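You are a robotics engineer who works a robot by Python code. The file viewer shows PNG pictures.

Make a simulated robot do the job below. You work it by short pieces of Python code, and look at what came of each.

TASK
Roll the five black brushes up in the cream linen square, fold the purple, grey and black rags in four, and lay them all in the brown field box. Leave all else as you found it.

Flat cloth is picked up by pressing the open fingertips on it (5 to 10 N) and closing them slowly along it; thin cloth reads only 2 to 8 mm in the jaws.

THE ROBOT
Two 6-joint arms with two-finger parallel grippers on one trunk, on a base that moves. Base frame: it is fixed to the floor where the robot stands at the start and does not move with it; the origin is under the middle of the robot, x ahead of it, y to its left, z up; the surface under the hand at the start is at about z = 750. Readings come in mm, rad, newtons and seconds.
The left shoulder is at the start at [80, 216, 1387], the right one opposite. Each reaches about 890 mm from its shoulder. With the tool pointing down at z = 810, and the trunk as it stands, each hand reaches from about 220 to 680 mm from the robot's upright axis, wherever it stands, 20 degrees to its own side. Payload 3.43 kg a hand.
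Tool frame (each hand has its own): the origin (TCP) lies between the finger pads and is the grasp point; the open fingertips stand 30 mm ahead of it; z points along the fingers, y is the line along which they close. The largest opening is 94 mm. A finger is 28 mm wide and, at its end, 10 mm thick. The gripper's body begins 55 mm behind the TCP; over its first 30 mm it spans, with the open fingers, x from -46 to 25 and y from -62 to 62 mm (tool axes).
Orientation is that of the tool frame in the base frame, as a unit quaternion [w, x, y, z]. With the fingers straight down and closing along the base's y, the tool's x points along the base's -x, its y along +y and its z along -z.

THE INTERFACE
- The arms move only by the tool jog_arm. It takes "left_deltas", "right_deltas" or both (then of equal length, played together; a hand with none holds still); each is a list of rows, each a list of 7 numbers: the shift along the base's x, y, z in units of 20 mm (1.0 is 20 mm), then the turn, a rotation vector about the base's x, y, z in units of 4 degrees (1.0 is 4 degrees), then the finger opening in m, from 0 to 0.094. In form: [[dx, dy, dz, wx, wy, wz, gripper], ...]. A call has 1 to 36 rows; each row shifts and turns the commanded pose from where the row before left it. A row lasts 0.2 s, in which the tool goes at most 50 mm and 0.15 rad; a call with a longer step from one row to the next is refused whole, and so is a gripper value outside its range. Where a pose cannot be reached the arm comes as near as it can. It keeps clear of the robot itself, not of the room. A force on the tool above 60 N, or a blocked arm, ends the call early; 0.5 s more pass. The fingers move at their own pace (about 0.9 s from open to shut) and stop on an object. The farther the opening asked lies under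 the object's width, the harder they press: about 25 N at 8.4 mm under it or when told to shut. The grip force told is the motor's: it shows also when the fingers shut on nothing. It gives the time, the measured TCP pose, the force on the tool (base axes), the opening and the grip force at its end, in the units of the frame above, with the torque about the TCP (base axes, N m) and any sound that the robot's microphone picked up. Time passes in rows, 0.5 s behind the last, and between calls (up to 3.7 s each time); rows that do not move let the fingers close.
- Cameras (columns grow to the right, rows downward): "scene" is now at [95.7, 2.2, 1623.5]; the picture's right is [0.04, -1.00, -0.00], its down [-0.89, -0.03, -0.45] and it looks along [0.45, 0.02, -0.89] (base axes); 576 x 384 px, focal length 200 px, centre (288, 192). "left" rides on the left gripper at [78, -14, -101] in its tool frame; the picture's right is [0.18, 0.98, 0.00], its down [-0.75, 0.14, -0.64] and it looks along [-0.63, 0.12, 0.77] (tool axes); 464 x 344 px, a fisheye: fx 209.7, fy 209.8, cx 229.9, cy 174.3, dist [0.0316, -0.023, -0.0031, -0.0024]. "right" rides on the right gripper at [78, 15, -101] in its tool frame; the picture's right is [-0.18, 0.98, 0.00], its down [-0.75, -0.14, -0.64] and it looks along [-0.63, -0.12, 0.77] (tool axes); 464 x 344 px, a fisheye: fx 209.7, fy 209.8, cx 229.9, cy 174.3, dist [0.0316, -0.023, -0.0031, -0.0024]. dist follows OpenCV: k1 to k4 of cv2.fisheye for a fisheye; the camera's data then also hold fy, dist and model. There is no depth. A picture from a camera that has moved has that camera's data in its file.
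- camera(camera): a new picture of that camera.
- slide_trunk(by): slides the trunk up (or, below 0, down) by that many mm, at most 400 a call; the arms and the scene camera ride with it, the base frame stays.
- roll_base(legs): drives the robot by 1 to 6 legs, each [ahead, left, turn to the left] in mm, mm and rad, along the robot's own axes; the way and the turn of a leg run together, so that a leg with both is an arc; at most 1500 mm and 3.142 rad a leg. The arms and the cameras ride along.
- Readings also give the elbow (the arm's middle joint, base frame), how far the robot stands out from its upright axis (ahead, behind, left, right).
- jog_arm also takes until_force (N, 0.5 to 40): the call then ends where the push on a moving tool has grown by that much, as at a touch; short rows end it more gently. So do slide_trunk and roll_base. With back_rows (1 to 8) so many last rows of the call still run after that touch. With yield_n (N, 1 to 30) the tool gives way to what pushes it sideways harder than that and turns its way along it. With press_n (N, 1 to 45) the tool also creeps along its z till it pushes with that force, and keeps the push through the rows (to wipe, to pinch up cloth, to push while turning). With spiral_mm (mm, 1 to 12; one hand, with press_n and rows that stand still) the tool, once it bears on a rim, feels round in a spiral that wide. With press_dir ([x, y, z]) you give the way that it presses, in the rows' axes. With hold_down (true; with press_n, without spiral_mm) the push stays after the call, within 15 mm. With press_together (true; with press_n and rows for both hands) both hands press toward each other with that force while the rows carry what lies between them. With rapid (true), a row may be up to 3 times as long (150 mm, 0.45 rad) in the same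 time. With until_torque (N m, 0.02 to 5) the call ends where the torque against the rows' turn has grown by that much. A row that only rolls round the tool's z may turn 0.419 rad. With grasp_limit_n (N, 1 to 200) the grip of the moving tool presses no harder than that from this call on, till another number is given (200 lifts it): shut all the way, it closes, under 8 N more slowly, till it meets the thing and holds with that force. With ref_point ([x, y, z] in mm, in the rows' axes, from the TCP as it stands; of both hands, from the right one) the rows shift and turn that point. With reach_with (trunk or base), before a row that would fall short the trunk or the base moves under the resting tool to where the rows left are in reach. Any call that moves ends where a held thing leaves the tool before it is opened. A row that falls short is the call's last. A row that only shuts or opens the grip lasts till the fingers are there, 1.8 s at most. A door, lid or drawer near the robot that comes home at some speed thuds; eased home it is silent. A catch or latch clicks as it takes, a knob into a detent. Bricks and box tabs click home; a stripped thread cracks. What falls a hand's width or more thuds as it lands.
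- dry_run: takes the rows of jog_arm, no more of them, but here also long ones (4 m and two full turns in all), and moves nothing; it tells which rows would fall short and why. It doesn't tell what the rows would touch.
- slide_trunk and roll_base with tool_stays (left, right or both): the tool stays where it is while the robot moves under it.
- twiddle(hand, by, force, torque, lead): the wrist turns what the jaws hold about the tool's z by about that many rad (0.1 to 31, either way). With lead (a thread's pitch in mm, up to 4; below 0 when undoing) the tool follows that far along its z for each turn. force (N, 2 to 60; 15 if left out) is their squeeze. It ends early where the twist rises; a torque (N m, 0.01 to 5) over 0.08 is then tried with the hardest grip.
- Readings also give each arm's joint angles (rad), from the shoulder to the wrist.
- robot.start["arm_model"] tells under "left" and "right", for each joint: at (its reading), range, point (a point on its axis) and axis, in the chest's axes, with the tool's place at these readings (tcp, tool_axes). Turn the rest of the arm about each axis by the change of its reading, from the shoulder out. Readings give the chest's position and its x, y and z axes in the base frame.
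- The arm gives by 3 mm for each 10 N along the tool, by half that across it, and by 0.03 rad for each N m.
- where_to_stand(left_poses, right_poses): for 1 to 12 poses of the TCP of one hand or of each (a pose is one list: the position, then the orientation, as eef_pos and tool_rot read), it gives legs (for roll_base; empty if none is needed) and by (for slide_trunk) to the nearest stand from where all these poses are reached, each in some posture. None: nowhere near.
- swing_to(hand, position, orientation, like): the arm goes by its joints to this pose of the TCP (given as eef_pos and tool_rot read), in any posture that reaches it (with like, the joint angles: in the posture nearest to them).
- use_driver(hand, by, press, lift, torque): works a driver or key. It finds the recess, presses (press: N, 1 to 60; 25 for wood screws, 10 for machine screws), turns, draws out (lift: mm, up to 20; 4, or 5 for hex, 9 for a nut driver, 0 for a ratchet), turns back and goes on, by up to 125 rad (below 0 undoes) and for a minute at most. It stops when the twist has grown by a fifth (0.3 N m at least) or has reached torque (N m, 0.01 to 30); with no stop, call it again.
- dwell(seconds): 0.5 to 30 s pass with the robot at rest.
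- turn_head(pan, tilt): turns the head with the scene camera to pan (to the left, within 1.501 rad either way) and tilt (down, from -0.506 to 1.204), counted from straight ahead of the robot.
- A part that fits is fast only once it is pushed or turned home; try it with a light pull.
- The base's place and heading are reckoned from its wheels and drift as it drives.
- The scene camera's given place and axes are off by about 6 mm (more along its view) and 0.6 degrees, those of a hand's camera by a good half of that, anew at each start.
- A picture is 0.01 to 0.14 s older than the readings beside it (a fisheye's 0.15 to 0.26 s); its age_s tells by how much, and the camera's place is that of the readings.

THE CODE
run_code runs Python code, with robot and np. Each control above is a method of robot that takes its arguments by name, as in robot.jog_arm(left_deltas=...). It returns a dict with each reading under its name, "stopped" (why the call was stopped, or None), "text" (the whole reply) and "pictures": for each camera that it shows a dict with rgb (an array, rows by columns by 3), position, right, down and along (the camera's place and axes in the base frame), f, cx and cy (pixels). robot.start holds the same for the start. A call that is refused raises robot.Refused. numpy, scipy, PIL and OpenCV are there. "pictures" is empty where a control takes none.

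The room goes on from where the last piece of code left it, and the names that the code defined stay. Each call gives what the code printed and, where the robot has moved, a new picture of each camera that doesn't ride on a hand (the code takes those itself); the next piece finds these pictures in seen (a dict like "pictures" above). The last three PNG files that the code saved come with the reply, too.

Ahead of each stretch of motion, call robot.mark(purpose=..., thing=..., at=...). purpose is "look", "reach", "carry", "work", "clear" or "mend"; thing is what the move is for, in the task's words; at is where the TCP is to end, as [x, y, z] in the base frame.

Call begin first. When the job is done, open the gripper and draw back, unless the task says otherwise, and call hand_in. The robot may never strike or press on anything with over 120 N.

Request:
begin()

```text
The code runs in /workdir/runs/start0.
clock: 0.0
left_eef_pos: [530.8, 30.9, 963.9]
left_tool_rot: [0.0, 0.0, 1.0, 0.0]
left_force: [0.0, 0.0, 0.0]
left_torque: [0.0, 0.0, 0.0]
left_opening: 94.1
left_gripper_force: 0.1
left_joint angles: [-0.389, 0.422, 0.0, 1.574, 0.0, -1.997, 0.389]
left_elbow: [249.0, 146.0, 1072.0]
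right_eef_pos: [390.1, -418.0, 877.8]
right_tool_rot: [0.0, -0.001, 1.0, 0.0]
right_force: [0.0, 0.0, 0.0]
right_torque: [0.0, 0.0, 0.0]
right_opening: 94.1
right_gripper_force: 0.1
right_joint angles: [0.578, 0.051, 0.0, 1.813, 0.0, -1.864, -0.579]
right_elbow: [126.0, -246.0, 1027.0]
trunk travel left (down, up): [-718.0, 122.0]
robot x, y, heading: [0.1, 3.4, -0.002]
stands out: [580.0, 330.0, 310.0, 480.0]
chest position: [0.3, -0.1, 1386.8]
chest axes: [[1.0, 0.0, -0.0002], [0.0, 1.0, 0.0001], [0.0002, -0.0001, 1.0]]
head pan, tilt: [0.035, 1.105]
at 0 s; pictures: scene
```

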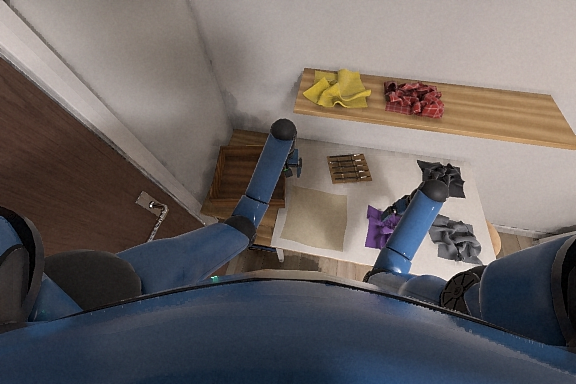

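```python
from PIL import Image
import cv2, json
print(robot.start.keys())
print(robot.start['arm_model'])
def save(p,name,scale=1,crop=None):
    im=Image.fromarray(p['rgb'])
    if crop: im=im.crop(crop)
    if scale!=1: im=im.resize((int(im.width*scale),int(im.height*scale)),Image.LANCZOS)
    im.save(name)
S0=robot.camera(camera='scene')
print(S0['text'])
s0=S0['pictures']['scene']
print({k:v for k,v in s0.items() if k!='rgb'})
save(s0,'s.png',4,(190,50,530,300))
l0=robot.camera(camera='left')['pictures']['left']; r0=robot.camera(camera='right')['pictures']['right']
print({k:v for k,v in l0.items() if k!='rgb'})
save(l0,'l.png',2.5); save(r0,'r.png',2.5)
```

```text
dict_keys(['stopped', 'text', 'clock', 'left_eef_pos', 'left_tool_rot', 'left_force', 'left_torque', 'left_opening', 'left_gripper_force', 'left_joint angles', 'left_elbow', 'right_eef_pos', 'right_tool_rot', 'right_force', 'right_torque', 'right_opening', 'right_gripper_force', 'right_joint angles', 'right_elbow', 'trunk travel left (down, up)', 'robot x, y, heading', 'stands out', 'chest position', 'chest axes', 'head pan, tilt', 'pictures', 'arm_model'])
{'left': {'at': [-0.38886, 0.42307, 0.0, 1.57394, 0.0, -1.99718, 0.38921], 'range': [[-1.8675, 1.8675], [-1.15192, 2.16421], [0.0, 0.0], [0.03491, 2.56563], [-2.86234, 2.86234], [-2.00713, 2.00713], [-3.00197, 3.00197]], 'point': [[79.7, 215.7, 102.1], [79.7, 215.7, 0.2], [121.0, 198.8, -98.9], [248.7, 146.5, -315.0], [348.5, 105.6, -306.7], [530.4, 31.1, -217.4], [530.4, 31.1, -287.4]], 'axis': [[-0.0002, 0.0001, 1.0], [-0.3791, -0.9253, 0.0], [0.0, 0.0, 0.0], [-0.3791, -0.9253, 0.0], [-0.8425, 0.3452, -0.4136], [-0.3791, -0.9253, -0.0001], [-0.0001, 0.0, 1.0]], 'slides': [False, False, False, False, False, False, False], 'tcp': [530.4, 31.1, -422.4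], 'tool_axes': [[-1.0, -0.0003, -0.0001], [-0.0003, 1.0, 0.0], [0.0001, 0.0, -1.0]]}, 'right': {'at': [0.57805, 0.05096, 0.0, 1.8127, -0.00035, -1.86366, -0.5791], 'range': [[-1.8675, 1.8675], [-1.15192, 2.16421], [0.0, 0.0], [0.03491, 2.56563], [-2.86234, 2.86234], [-2.00713, 2.00713], [-3.00197, 3.00197]], 'point': [[79.7, -215.5, 102.1], [79.7, -215.5, 0.2], [84.4, -218.6, -108.3], [126.2, -245.8, -359.8], [216.6, -304.8, -365.9], [389.8, -417.8, -303.5], [389.8, -417.8, -373.5]], 'axis': [[0.0002, -0.0001, -1.0], [-0.5464, -0.8375, 0.0], [0.0, 0.0, 0.0], [-0.5464, -0.8375, 0.0], [0.8018, -0.5231, 0.2888], [-0.5465, -0.8375, 0.0004], [0.0, -0.0004, -1.0]], 'slides': [False, False, False, False, False, False, False], 'tcp': [389.8, -417.9, -508.5], 'tool_axes': [[-1.0, -0.0009, 0.0], [-0.0009, 1.0, -0.0004], [0.0, -0.0004, -1.0]]}}
taken
{'position': array([  95.7,    2.2, 1623.5]), 'right': array([ 3.580e-02, -9.994e-01, -1.000e-04]), 'down': array([-0.8928, -0.0319, -0.4493]), 'along': array([ 0.449 ,  0.0161, -0.8934]), 'f': 199.9, 'cx': 288.0, 'cy': 192.0, 'age_s': 0.111}
{'position': array([ 453. ,   16.7, 1064.4]), 'right': array([-0.1829,  0.9831,  0.0011]), 'down': array([0.754 , 0.1397, 0.642 ]), 'along': array([ 0.631 ,  0.1182, -0.7668]), 'f': 209.7, 'cx': 229.9, 'cy': 174.3, 'fy': 209.8, 'dist': array([ 0.0316, -0.023 , -0.0031, -0.0024]), 'model': 'fisheye', 'age_s': 0.238}
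at 0 s; pictures: s.png, l.png, r.png
```

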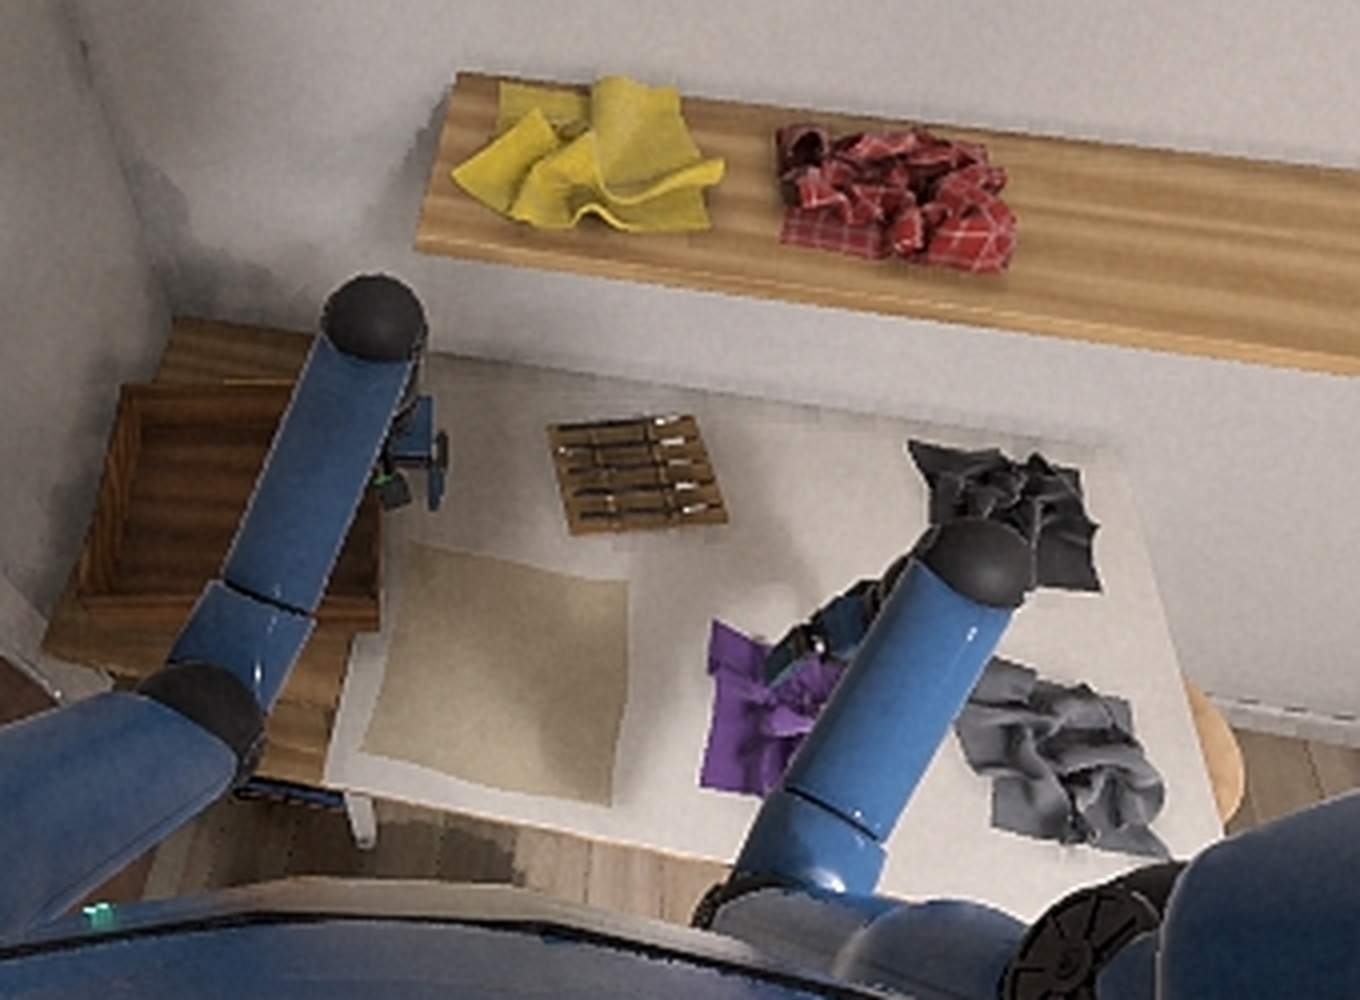

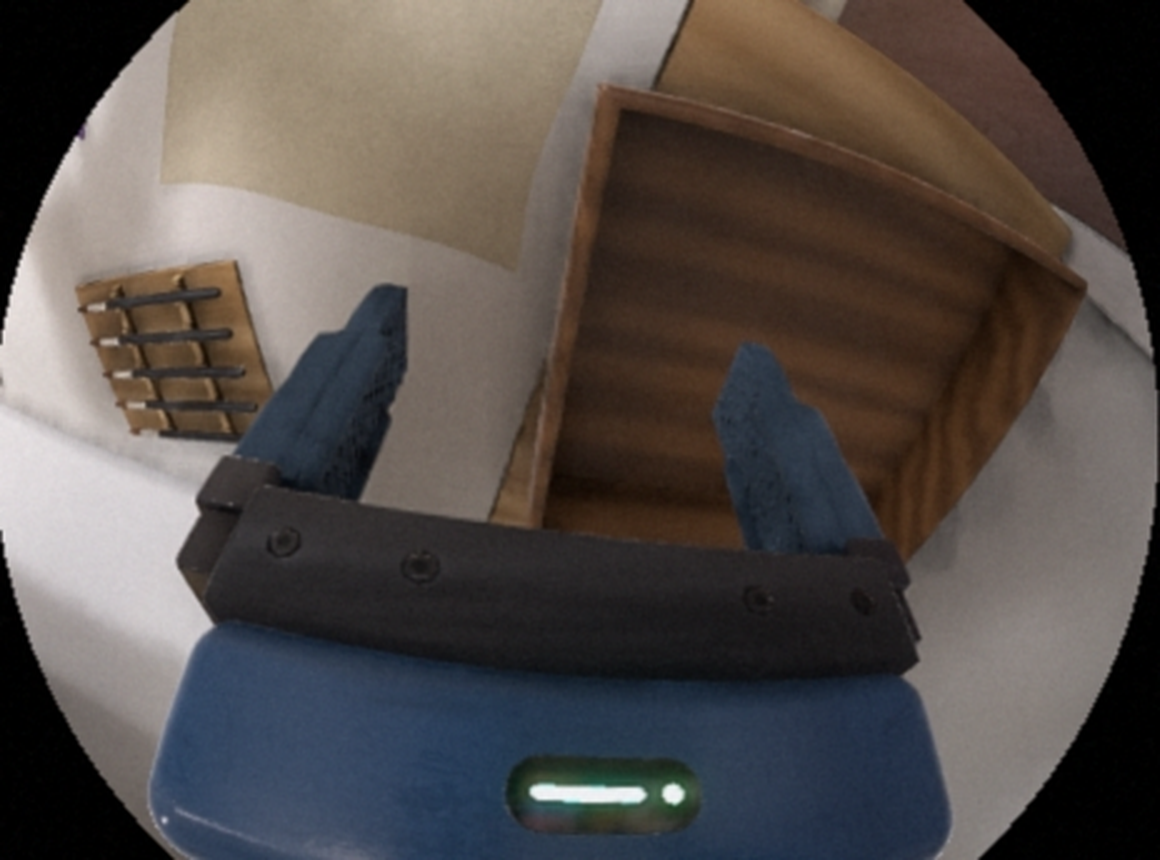

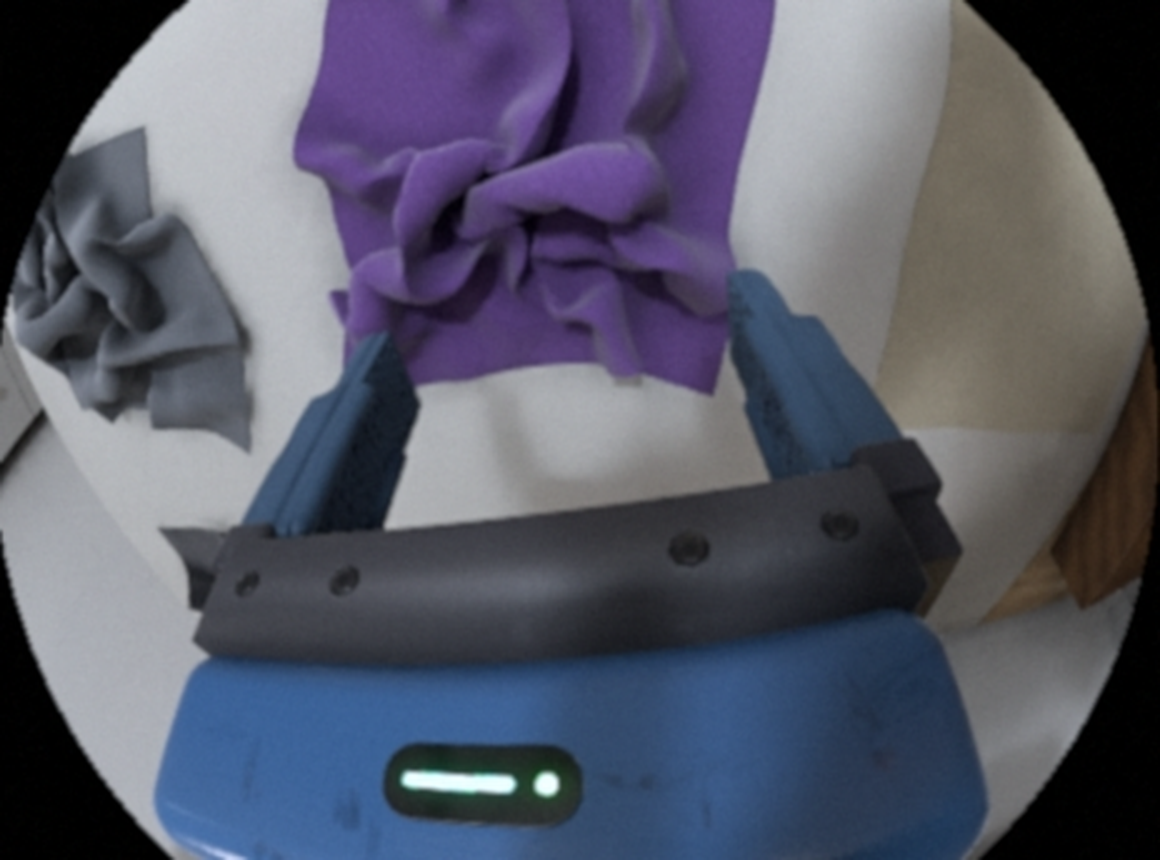

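```python
from PIL import ImageDraw
from scipy.spatial.transform import Rotation as Rot
def proj(p,P):
    P=np.asarray(P,float); d=P-p['position']
    x=d@p['right']; y=d@p['down']; z=d@p['along']
    if p.get('model')=='fisheye':
        r=np.hypot(x,y); th=np.arctan2(r,z); k=p['dist']
        td=th*(1+k[0]*th**2+k[1]*th**4+k[2]*th**6+k[3]*th**8)
        s=td/np.maximum(r,1e-9)
        u=p['cx']+p['f']*x*s; v=p['cy']+p['fy']*y*s
        bad=th>1.35
    else:
        u=p['cx']+p['f']*x/z; v=p['cy']+p['f']*y/z; bad=z<=0
    u=np.where(bad,-1e4,u); v=np.where(bad,-1e4,v)
    return np.stack([u,v],-1)
def ray(p,u,v):
    if p.get('model')=='fisheye':
        a=(u-p['cx'])/p['f']; b=(v-p['cy'])/p['fy']; td=np.hypot(a,b); k=p['dist']; th=td
        for i in range(20):
            th=td/(1+k[0]*th**2+k[1]*th**4+k[2]*th**6+k[3]*th**8)
        s=np.sin(th)/max(td,1e-9)
        d=a*s*p['right']+b*s*p['down']+np.cos(th)*p['along']
    else:
        d=(u-p['cx'])/p['f']*p['right']+(v-p['cy'])/p['f']*p['down']+p['along']
    return d/np.linalg.norm(d)
def bp(p,u,v,z=750):
    d=ray(p,u,v); return p['position']+d*(z-p['position'][2])/d[2]
def tri(obs):
    A=np.zeros((3,3)); b=np.zeros(3)
    for p,u,v in obs:
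        d=ray(p,u,v); M=np.eye(3)-np.outer(d,d); A+=M; b+=M@p['position']
    X=np.linalg.solve(A,b)
    return X,[round(float(np.linalg.norm(np.cross(X-p['position'],ray(p,u,v)))),1) for p,u,v in obs]
def ortho(p,name,xr,yr,z=750,s=1.0,grid=50,gain=1.0,pts=None,gamma=1.0):
    # picture: up = +x, left = +y
    H=int((xr[1]-xr[0])*s); W=int((yr[1]-yr[0])*s)
    X=xr[1]-(np.arange(H)+.5)/s; Y=yr[1]-(np.arange(W)+.5)/s
    P=np.stack([np.repeat(X[:,None],W,1),np.repeat(Y[None],H,0),np.full((H,W),float(z))],-1)
    uv=(proj(p,P)).astype(np.float32)
    if p.get('model')!='fisheye': uv-=0.5
    o=cv2.remap(p['rgb'],uv[...,0],uv[...,1],cv2.INTER_CUBIC)
    o=np.clip(255*(o/255.*gain)**gamma,0,255).astype(np.uint8)
    im=Image.fromarray(o); 
    if grid:
        d=ImageDraw.Draw(im,'RGBA')
        for x in range(int(np.ceil(xr[0]/grid))*grid,int(xr[1])+1,grid):
            d.line([(0,(xr[1]-x)*s),(W,(xr[1]-x)*s)],fill=(0,255,255,70)); d.text((2,(xr[1]-x)*s),str(x),fill=(255,0,0,255))
        for y in range(int(np.ceil(yr[0]/grid))*grid,int(yr[1])+1,grid):
            d.line([((yr[1]-y)*s,0),((yr[1]-y)*s,H)],fill=(0,255,255,70)); d.text(((yr[1]-y)*s+2,2),str(y),fill=(255,0,0,255))
        for q in (pts or []):
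            u=(yr[1]-q[1])*s; v=(xr[1]-q[0])*s; d.ellipse([u-3,v-3,u+3,v+3],outline=(255,0,0,255))
    if name: im.save(name)
    return im
ortho(s0,'s.png',(150,950),(-1000,500),s=1.0)
ortho(l0,'l.png',(200,900),(-500,500),s=1.3)
ortho(r0,'r.png',(150,700),(-900,100),s=1.4)
```

```text
at 0 s; pictures: s.png, l.png, r.png
```

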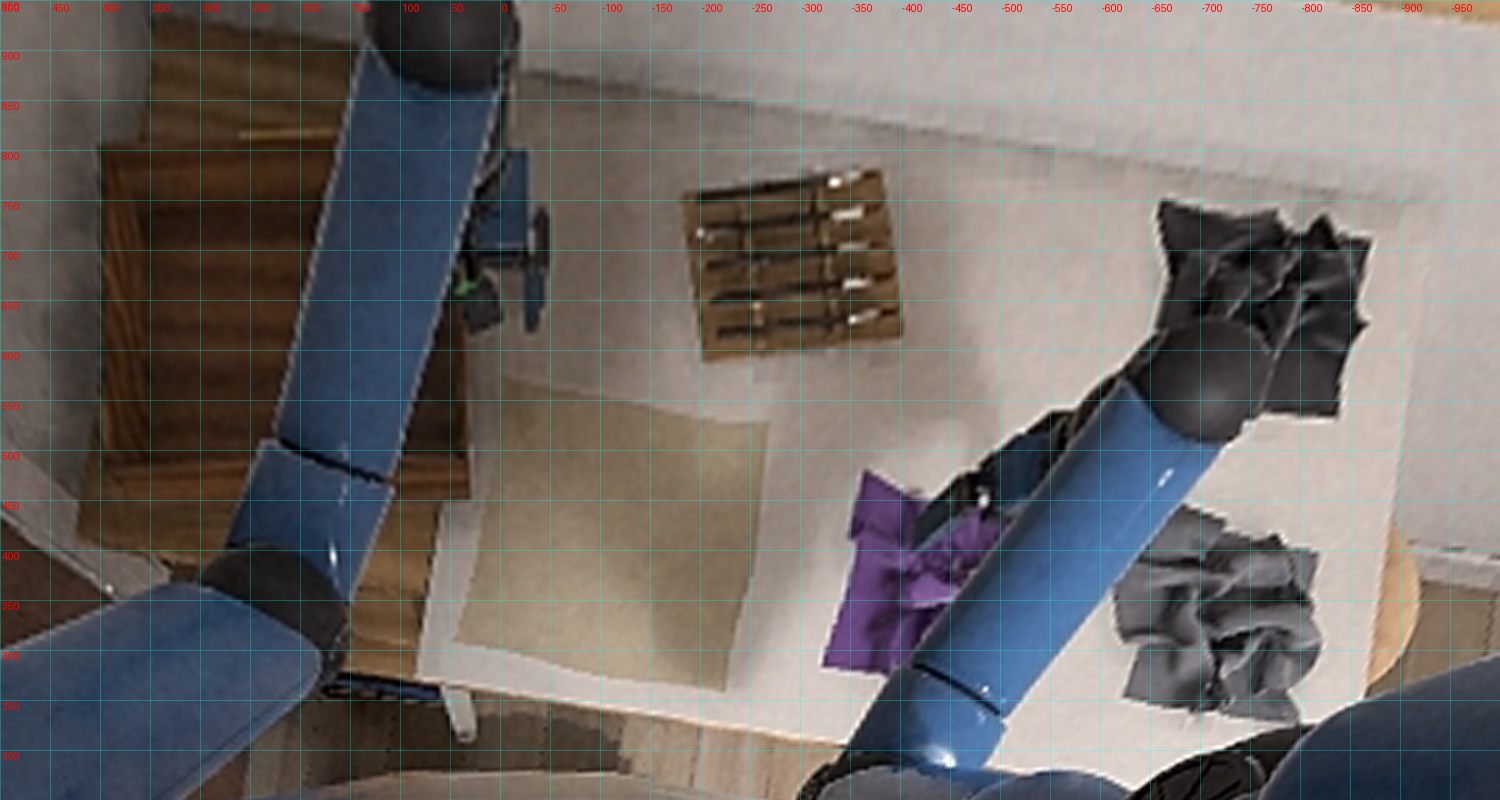

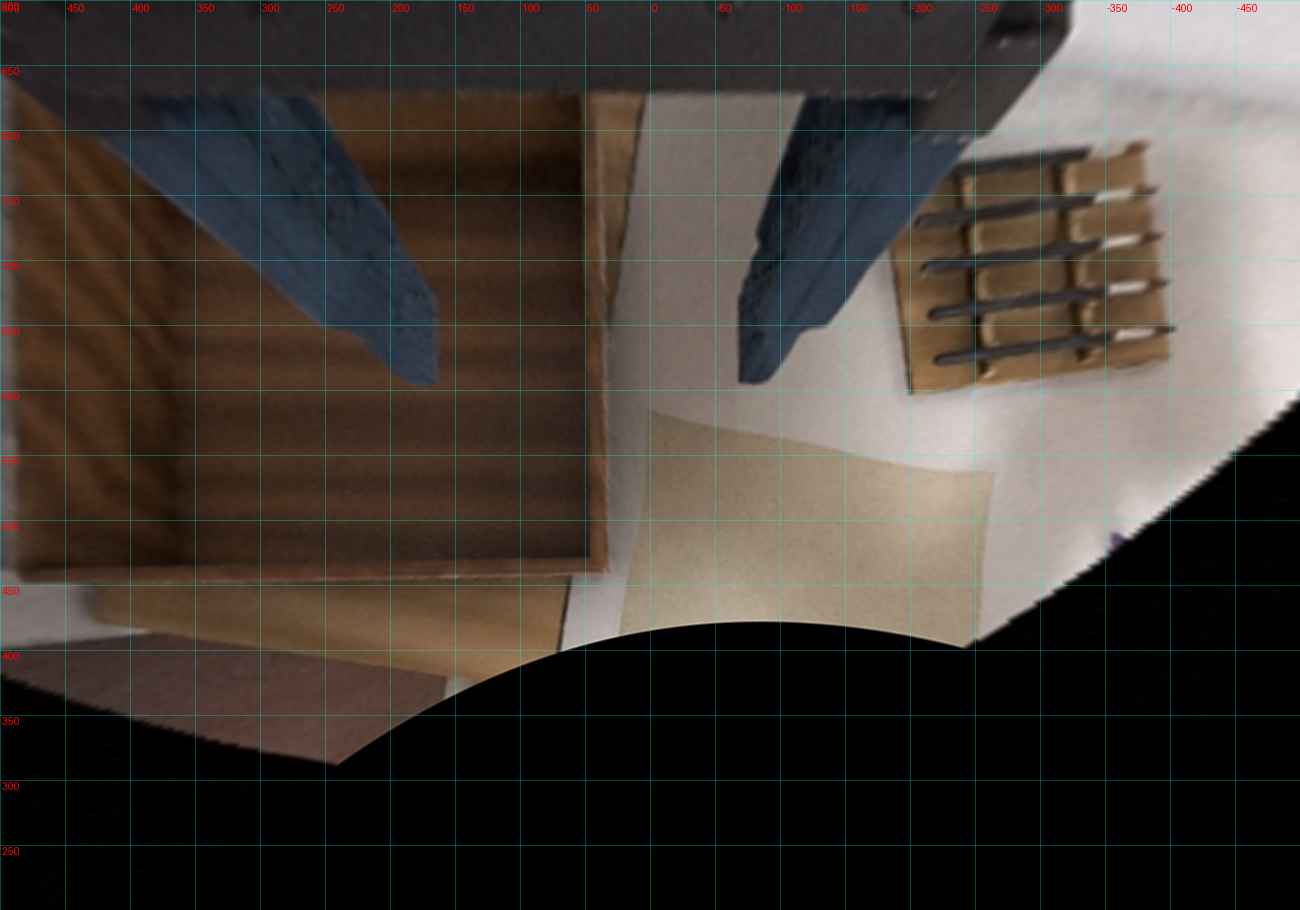

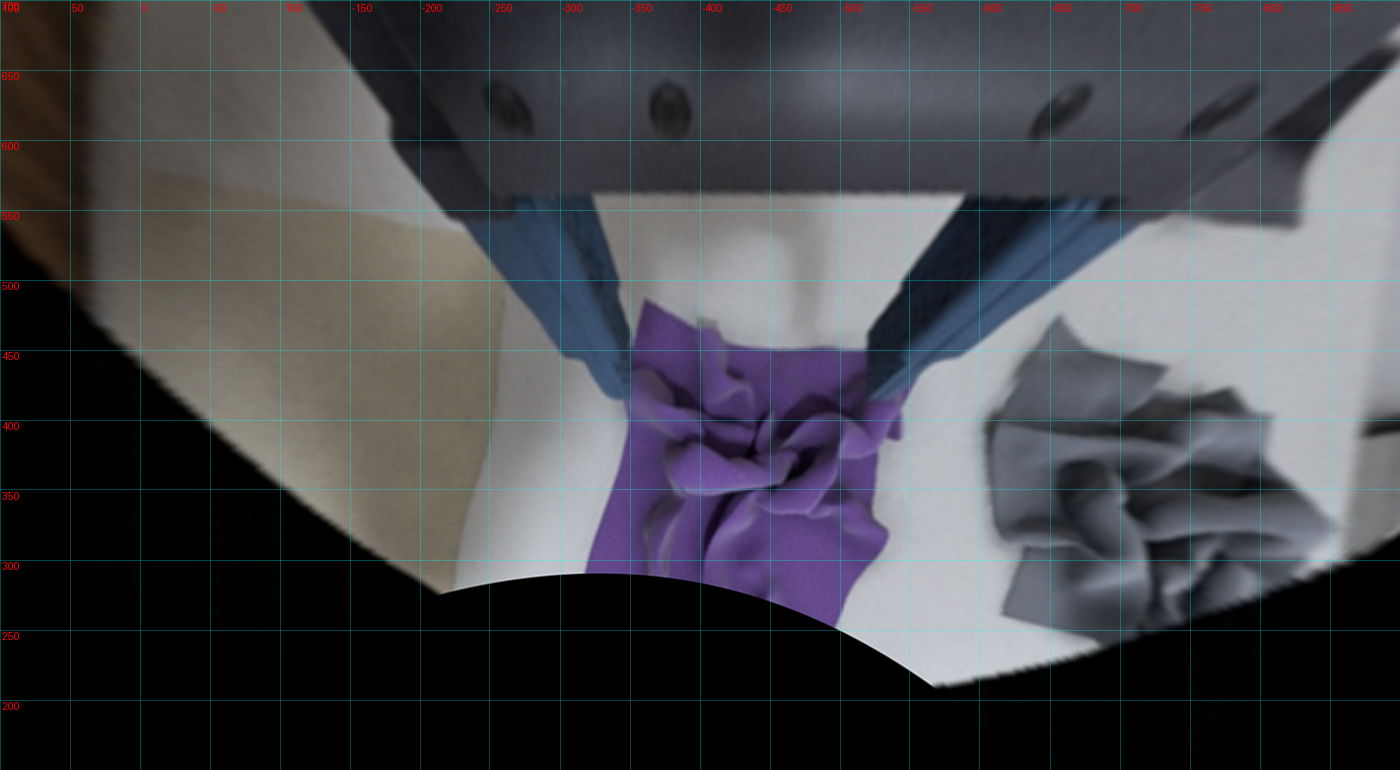

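```python
def S(u,v): return (s0,190+u/4,50+v/4)
def Lp(u,v): return (l0,u/2.5-.3,v/2.5-.3)
def Rp(u,v): return (r0,u/2.5-.3,v/2.5-.3)
print('box near right rim',tri([S(380,598),Lp(601,86)]))
print('box near left rim',tri([S(76,597),Lp(1088,287)]))
print('linen far right',tri([S(629,582),Lp(161,182)]))
print('linen far left',tri([S(413,541),Lp(517,272)]))
print('rack near left',tri([S(571,535),Lp(236,261)]))
print('rack near right',tri([S(728,522),Lp(77,288)]))
print('purple far left',tri([S(714,619),Rp(714,395)]))
for n,q in dict(wallL=S(430,352),wallR=S(1120,447),tFL=S(326,782),tF2=S(735,865),tR=S(1225,830)).items(): print(n,bp(*q).round())
a=bp(*S(430,352)); b=bp(*S(1120,447)); t=(b-a)/np.linalg.norm(b-a); n=np.array([-t[1],t[0],0]); print(t,n)
for q in [S(457,72),S(1350,167)]:
    d=ray(*q); k=(a-s0['position'])@n/(d@n); P=s0['position']+k*d; print('shelf back',P.round())
for q in [S(416,236),S(1350,357)]:
    print('shelf front',bp(*q,z=P[2]).round())
save(l0,'l.png',8,(20,90,130,190)); save(s0,'s.png',14,(320,145,380,190))
```

```text
box near right rim (array([459.02229211,  28.63821138, 826.56606867]), [0.3, 0.3])
box near left rim (array([450.99544693, 361.96883538, 830.50270738]), [4.4, 4.4])
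linen far right (array([ 536.84284511, -276.13731502,  734.11306201]), [2.9, 2.9])
linen far left (array([628.56143294,  -4.3196852 , 646.63010757]), [3.7, 3.7])
rack near left (array([ 600.1066619 , -208.08423852,  735.68039053]), [2.9, 2.9])
rack near right (array([ 626.90651249, -409.71166743,  737.07902039]), [4.0, 4.0])
purple far left (array([ 476.68993021, -361.55216837,  761.1489757 ]), [0.9, 0.9])
wallL [879. -24. 750.]
wallR [ 748. -938.  750.]
tFL [274.  80. 750.]
tF2 [ 205. -347.  750.]
tR [ 258. -867.  750.]
[-0.14094809 -0.99001699  0.        ] [ 0.99001699 -0.14094809  0.        ]
shelf back [ 877.  -33. 1146.]
shelf back [ 764. -827. 1148.]
shelf front [ 648.    2. 1148.]
shelf front [ 542. -717. 1148.]
at 0 s; pictures: l.png, s.png
```

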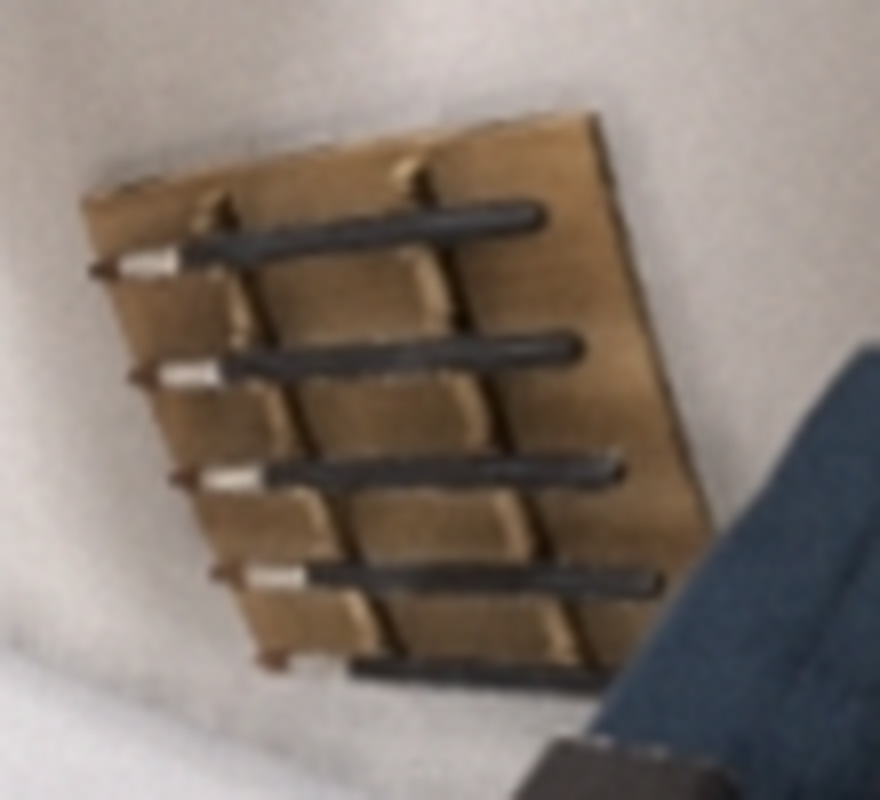

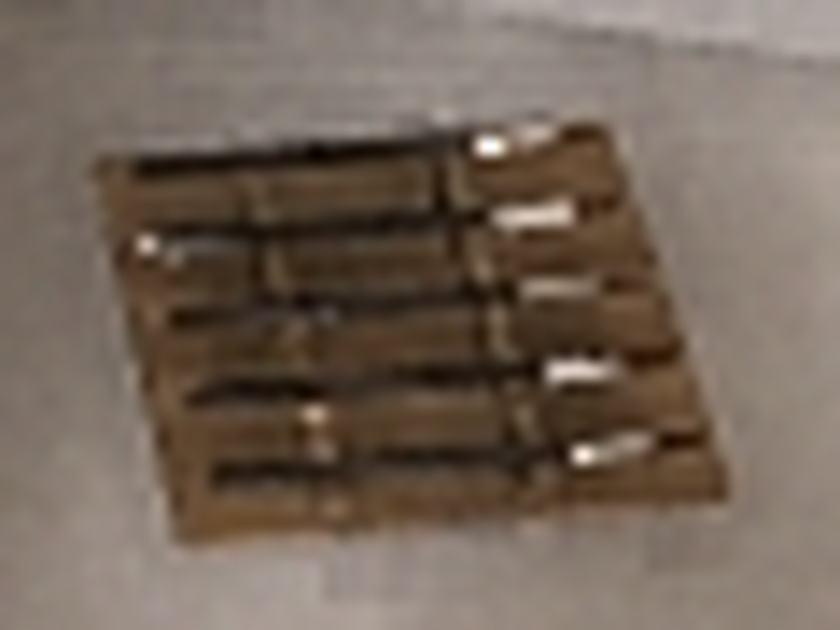

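```python
from scipy.optimize import least_squares
AM=robot.start['arm_model']
ST=dict(robot.start)
def upd(r):
    for k,v in r.items():
        if k not in('pictures',): ST[k]=v
    return r
def q2R(q): return Rot.from_quat([q[1],q[2],q[3],q[0]]).as_matrix()
def R2q(R):
    q=Rot.from_matrix(R).as_quat(); return [float(q[3]),float(q[0]),float(q[1]),float(q[2])]
def pose(h): return np.array(ST[h+'_eef_pos'],float),q2R(ST[h+'_tool_rot'])
def chest(): return np.array(ST['chest position'],float),np.array(ST['chest axes'],float).T
def fk(h,q,ch=None):
    m=AM[h]; R=np.eye(3); t=np.zeros(3); pts=[]
    for i in range(7):
        p=np.array(m['point'][i]); pts.append(R@p+t)
        a=np.array(m['axis'][i])
        if np.linalg.norm(a)<.5: continue
        Ri=Rot.from_rotvec(a/np.linalg.norm(a)*(q[i]-m['at'][i])).as_matrix()
        t=t+R@(p-Ri@p); R=R@Ri
    P=R@np.array(m['tcp'])+t; RR=R@np.array(m['tool_axes']).T
    c,C=ch if ch is not None else chest()
    return c+C@P,C@RR,np.array([c+C@p for p in pts])
IDX=[0,1,3,4,5,6]
def ik(h,P,R,q0=None,ch=None):
    q0=np.array(ST[h+'_joint angles'] if q0 is None else q0,float)
    rg=np.array(AM[h]['range'])[IDX]
    def f(x):
        q=np.zeros(7); q[IDX]=x; p,r,_=fk(h,q,ch)
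        return np.r_[p-P,200*Rot.from_matrix(r@R.T).as_rotvec()]
    s=least_squares(f,np.clip(q0[IDX],rg[:,0]+1e-4,rg[:,1]-1e-4),bounds=(rg[:,0],rg[:,1]),max_nfev=60)
    q=np.zeros(7); q[IDX]=s.x
    return q,float(np.linalg.norm(s.fun))
# table frame: u away from robot, w to the right
O=np.array([274.,80,0]); U=np.array([0.990,-0.141,0]); U/=np.linalg.norm(U); Wd=np.array([U[1],-U[0],0]); Z=np.array([0,0,1.])
TA=np.degrees(np.arctan2(U[1],U[0]))
def T(u,w,z): return O+u*U+w*Wd+z*Z
def toT(P): P=np.asarray(P,float); return np.array([(P-O)@U,(P-O)@Wd,P[2]])
R0=np.diag([-1.,1,-1])
def rv(a,deg): a=np.asarray(a,float); return Rot.from_rotvec(a/np.linalg.norm(a)*np.radians(deg)).as_matrix()
def ori(yaw,tilt=0,az=0):
    # yaw about z (base deg) of the straight-down tool, then fingers lean by tilt toward heading az (base deg)
    d=np.array([np.cos(np.radians(az)),np.sin(np.radians(az)),0])
    return rv(np.cross(d,Z),tilt)@rv(Z,yaw)@R0
print(ori(90,30,0).round(2))
c0,C0=chest()
for dz in (0,-80,-150,-220):
    ch=(c0+[0,0,dz],C0)
    out=[]
    for x in (620,690,762):
        for tl in range(0,50,5):
            R=ori(97,tl,7); P=np.array([x,-285,772.])-25*R[:,2]
            q,e=ik('right',P,R,[0,.6,0,1,0,-1.4,1.2],ch)
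            if e<.5 and q[3]>.4: out.append((x,tl)); break
    print(dz,'min tilt',out)
    for u in (160,200,240):
        o=[]
        for h,w,yw in(('left',140,-90),('right',275,90)):
            ok=[]
            for tl in range(-65,75,5):
                R=ori(yw+TA,tl,TA); P=T(u,w,775)-12*R[:,2]
                q,e=ik(h,P,R,[0,.6,0,1,0,-1.4,(1.5 if h=='right' else -1.5)*1],ch)
                if e>.5: q,e=ik(h,P,R,[0,.6,0,1,0,-1.4,(-1.5 if h=='right' else 1.5)*1],ch)
                if e<.5: ok.append(tl)
            o.append((h,min(ok),max(ok)))
        print('   u',u,o)
for q in [S(123,384),S(76,597),S(380,598)]: print(bp(*q,z=828).round())
```

```text
[[-0.   -0.87  0.5 ]
 [-1.    0.    0.  ]
 [-0.   -0.5  -0.87]]
0 min tilt [(620, 0), (690, 15)]
   u 160 [('left', -25, 70), ('right', -50, 70)]
   u 200 [('left', -20, 70), ('right', -45, 70)]
   u 240 [('left', -10, 70), ('right', -35, 70)]
-80 min tilt [(620, 0), (690, 5), (762, 25)]
   u 160 [('left', -40, 70), ('right', -10, 70)]
   u 200 [('left', -30, 70), ('right', -10, 70)]
   u 240 [('left', -25, 70), ('right', -50, 70)]
-150 min tilt [(620, 0), (690, 0), (762, 15)]
   u 160 [('left', 0, 70), ('right', 5, 70)]
   u 200 [('left', -5, 70), ('right', 5, 70)]
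   u 240 [('left', -30, 70), ('right', 5, 70)]
-220 min tilt [(620, 5), (690, 0), (762, 10)]
   u 160 [('left', 15, 70), ('right', 20, 70)]
   u 200 [('left', 15, 70), ('right', 20, 70)]
   u 240 [('left', 10, 70), ('right', 15, 70)]
[743. 364. 828.]
[448. 361. 828.]
[458.  28. 828.]
at 0 s; pictures: none, as the robot has not moved
```

```python
from scipy.interpolate import PchipInterpolator, CubicHermiteSpline
from scipy.spatial.transform import Slerp
GR={'left':0.094,'right':0.094}
def herm(ts,vs):
    vs=np.asarray(vs,float)
    d=PchipInterpolator(ts,vs,axis=0).derivative()(ts) if len(ts)>2 else np.zeros_like(vs)
    d[0]=0; d[-1]=0
    return CubicHermiteSpline(ts,vs,d,axis=0)
def sample(h,keys,ts,N,start=None):
    P0,Rr=start if start is not None else pose(h)
    Ps=[P0]; Rs=[Rr]; gs=[]; g=GR[h]
    for k in keys:
        Ps.append(np.array(k[0],float) if k[0] is not None else Ps[-1]); Rs.append(k[1] if k[1] is not None else Rs[-1])
        if len(k)>2 and k[2] is not None: g=k[2]
        gs.append(g)
    t=np.linspace(0,ts[-1],N+1)
    P=herm(ts,Ps)(t)
    ang=np.r_[0,np.cumsum([Rot.from_matrix(b@a.T).magnitude()+1e-6 for a,b in zip(Rs,Rs[1:])])]
    a=np.clip(herm(ts,ang)(t),0,ang[-1]); R=Slerp(ang,Rot.from_matrix(np.array(Rs)))(a)
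    G=[gs[min(max(np.searchsorted(ts,x-1e-9)-1,0),len(gs)-1)] for x in t[1:]]
    rows=[list(np.r_[(P[i+1]-P[i])/20,np.degrees((R[i+1]*R[i].inv()).as_rotvec())/4,G[i]].astype(float)) for i in range(N)]
    return rows,P,R.as_matrix()
def plan(dur,left=None,right=None,vmax=46,wmax=0.142,starts={}):
    ts=np.r_[0,np.cumsum(dur)].astype(float); N=int(round(ts[-1]))
    while True:
        out={h:sample(h,k,ts,N,starts.get(h)) for h,k in(('left',left),('right',right)) if k}
        a=np.array([r for o in out.values() for r in o[0]])
        if np.linalg.norm(a[:,:3],axis=1).max()*20<=vmax and np.radians(np.linalg.norm(a[:,3:6],axis=1).max()*4)<=wmax: return out
        N+=1
SHELF_U=365; SHELF_Z=1120
def check(pl,ch=None,q0={},verbose=True):
    res={}
    for h,(rows,P,R) in pl.items():
        q=np.array(q0.get(h,ST[h+'_joint angles'])); emax=0; sh=1e9; qs=[]; low=1e9
        for p,r in zip(P,R):
            q,e=ik(h,p,r,q,ch); emax=max(emax,e); qs.append(q); pts=fk(h,q,ch)[2]
            for s in np.linspace(0,1,6):
                x=toT(pts[5]*(1-s)+pts[3]*s)
                if x[1]>-20: sh=min(sh,np.hypot(max(SHELF_U-x[0],0),max(SHELF_Z-x[2],x[2]-1220,0))-42)
            low=min(low,pts[3][2])
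        qs=np.array(qs); res[h]=qs
        if verbose: print(h,'rows',len(rows),'ikerr %.1f'%emax,'shelf %.0f'%sh,'elbow z %.0f'%low,'maxdq',np.abs(np.diff(qs,axis=0)).max().round(2),'q5min',np.abs(qs[:,5]).min().round(2),'qend',qs[-1].round(2))
    return res
def dry(pl):
    r=robot.dry_run(**{h+'_deltas':o[0][:36] for h,o in pl.items()}); print(r['text'][:700]); return r
def brief(r):
    s='stopped=%s t=%.1f'%(r['stopped'],r.get('clock',0))
    for h in('left','right'):
        s+='\n %s T%s F%s open %.1f gf %.1f'%(h,toT(ST[h+'_eef_pos']).round(1),ST[h+'_force'],ST[h+'_opening'],ST[h+'_gripper_force'])
    print(s)
    for ln in r['text'].split('\n'):
        if ln.split(':')[0] not in r and ln.strip(): print('  |',ln)
def run(pl,quiet=False,**kw):
    n=len(next(iter(pl.values()))[0]); k=int(np.ceil(n/36)); cuts=np.linspace(0,n,k+1).round().astype(int)
    for a,b in zip(cuts,cuts[1:]):
        r=upd(robot.jog_arm(**{h+'_deltas':o[0][a:b] for h,o in pl.items()},**kw))
        for h,o in pl.items(): GR[h]=o[0][b-1][6]
        if r['stopped']: break
    if not quiet or r['stopped']: brief(r)
    return r
def cam(c): return robot.camera(camera=c)['pictures'][c]
def mark(p,t,at): robot.mark(purpose=p,thing=t,at=[float(x) for x in at])
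PR=np.array([600,-300,955.]); RR=ori(97,20,7)
PL=T(215,20,1010); RL=ori(-90+TA,15,TA)
pl=plan([7,8],left=[((pose('left')[0]+PL)/2,ori(-45+TA/2,10,TA)),(PL,RL)],right=[([480,-365,935],ori(48,12,7)),(PR,RR)])
check(pl); dry(pl); print(PL)
```

```text
left rows 18 ikerr 0.0 shelf 62 elbow z 1043 maxdq 0.13 q5min 1.96 qend [-0.47  0.23  0.    1.99 -0.09 -1.98 -1.29]
right rows 18 ikerr 0.0 shelf 14 elbow z 1027 maxdq 0.1 q5min 1.64 qend [ 0.2   0.33  0.    1.64  0.11 -1.64 -1.87]
every row is in reach
[ 484.03199531   29.8845239  1010.        ]
at 0 s; pictures: scene
```

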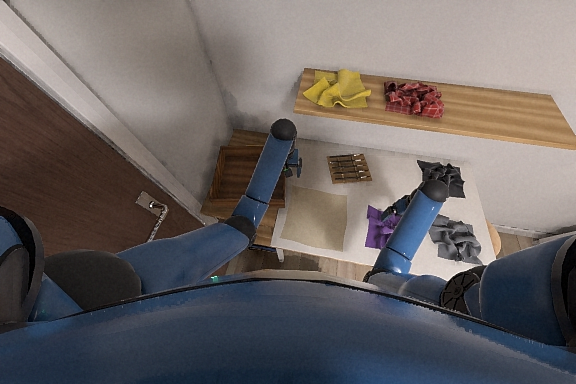

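```python
PR=np.array([588,-298,950.])
pl=plan([7,8],left=[((pose('left')[0]+PL)/2,ori(-45+TA/2,10,TA)),(PL,RL)],right=[([475,-365,932],ori(48,12,7)),(PR,RR)])
mark('reach','black brushes',PR)
run(pl)
s1=cam('scene'); r1=cam('right'); l1=cam('left')
mark('reach','black brushes',PR-[0,0,95])
r=upd(robot.slide_trunk(by=-95)); brief(r); print(ST['chest position'])
s2=cam('scene'); r2=cam('right'); l2=cam('left')
save(r2,'r.png',2.5); save(l2,'l.png',2); save(r1,'r1.png',2)
```

```text
stopped=None t=4.1
 left T[ 215.6   19.9 1009.9] F[-1.5, 0.9, -1.8] open 94.1 gf 0.0
 right T[364.  330.  950.1] F[0.7, -0.5, -0.9] open 94.1 gf 0.1
stopped=None t=5.8
 left T[215.   20.1 915.9] F[0.3, 1.6, -0.7] open 94.1 gf 0.0
 right T[364.  330.1 856.1] F[0.8, 0.0, 0.8] open 94.1 gf 0.1
[-0.1, 0.0, 1292.1]
at 6 s; pictures: scene, r.png, l.png, r1.png
```

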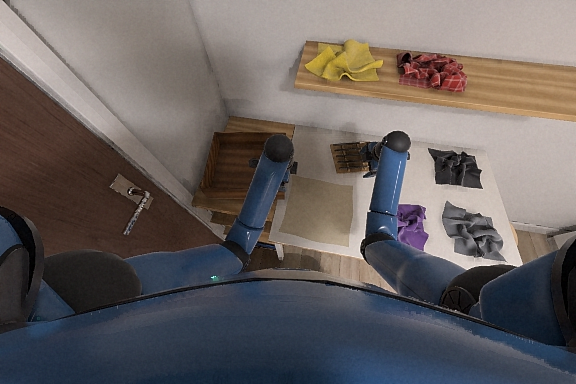

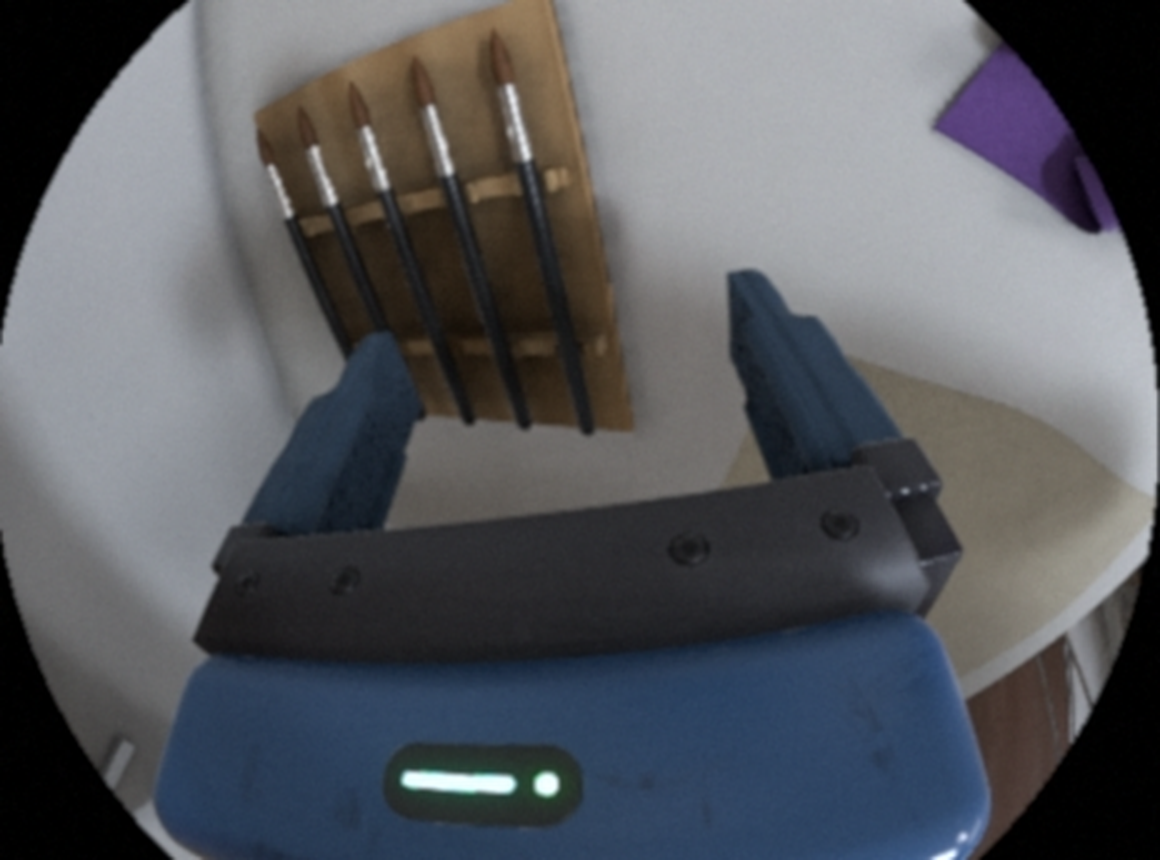

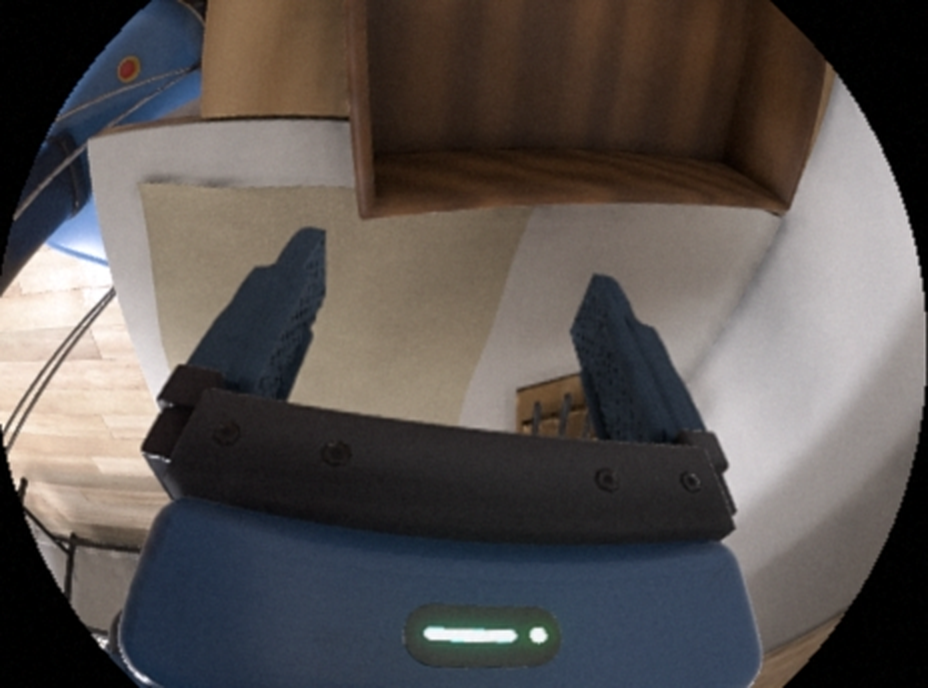

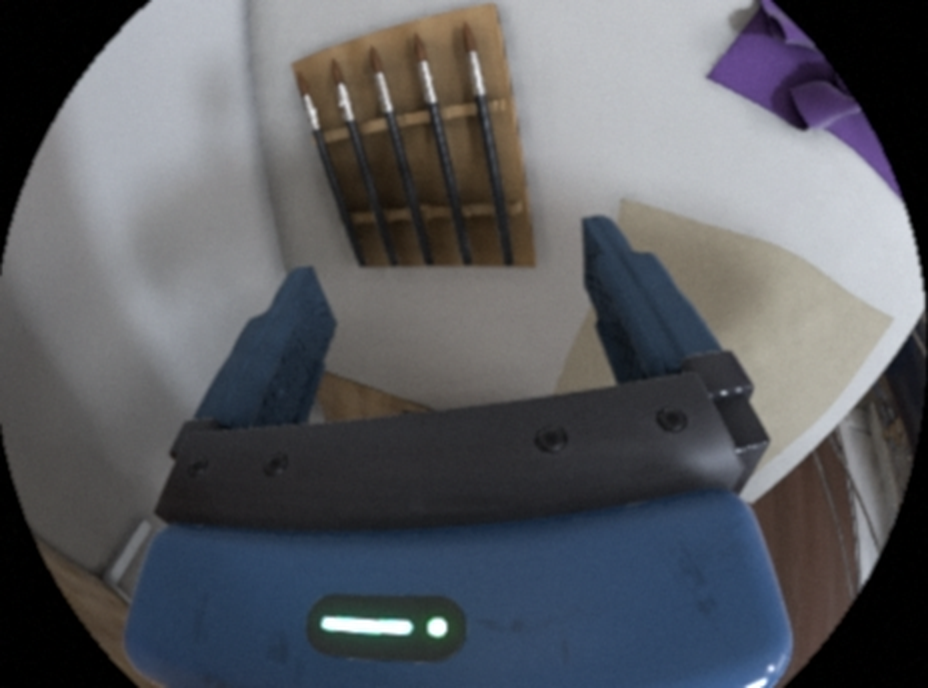

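```python
def zoom(p,name,box,s,gain=1.0,gamma=1.0,tick=10):
    a=p['rgb'][box[1]:box[3],box[0]:box[2]]
    a=np.clip(255*(a/255.*gain)**gamma,0,255).astype(np.uint8)
    im=Image.fromarray(a).resize((int(a.shape[1]*s),int(a.shape[0]*s)),Image.BICUBIC); d=ImageDraw.Draw(im,'RGBA')
    for u in range(int(np.ceil(box[0]/tick))*tick,box[2],tick):
        x=(u-box[0]+.5)*s; d.line([(x,0),(x,im.height)],fill=(0,255,255,45)); d.text((x+1,0),str(u),fill=(255,0,0,255))
    for v in range(int(np.ceil(box[1]/tick))*tick,box[3],tick):
        y=(v-box[1]+.5)*s; d.line([(0,y),(im.width,y)],fill=(0,255,255,45)); d.text((0,y),str(v),fill=(255,0,0,255))
    im.save(name)
zoom(r2,'a.png',(90,0,270,185),6,1.3,.8); zoom(r1,'b.png',(135,0,280,145),7,1.3,.8); zoom(l0,'c.png',(25,98,115,182),11,1.1,.9)
```

```text
at 6 s; pictures: a.png, b.png, c.png
```

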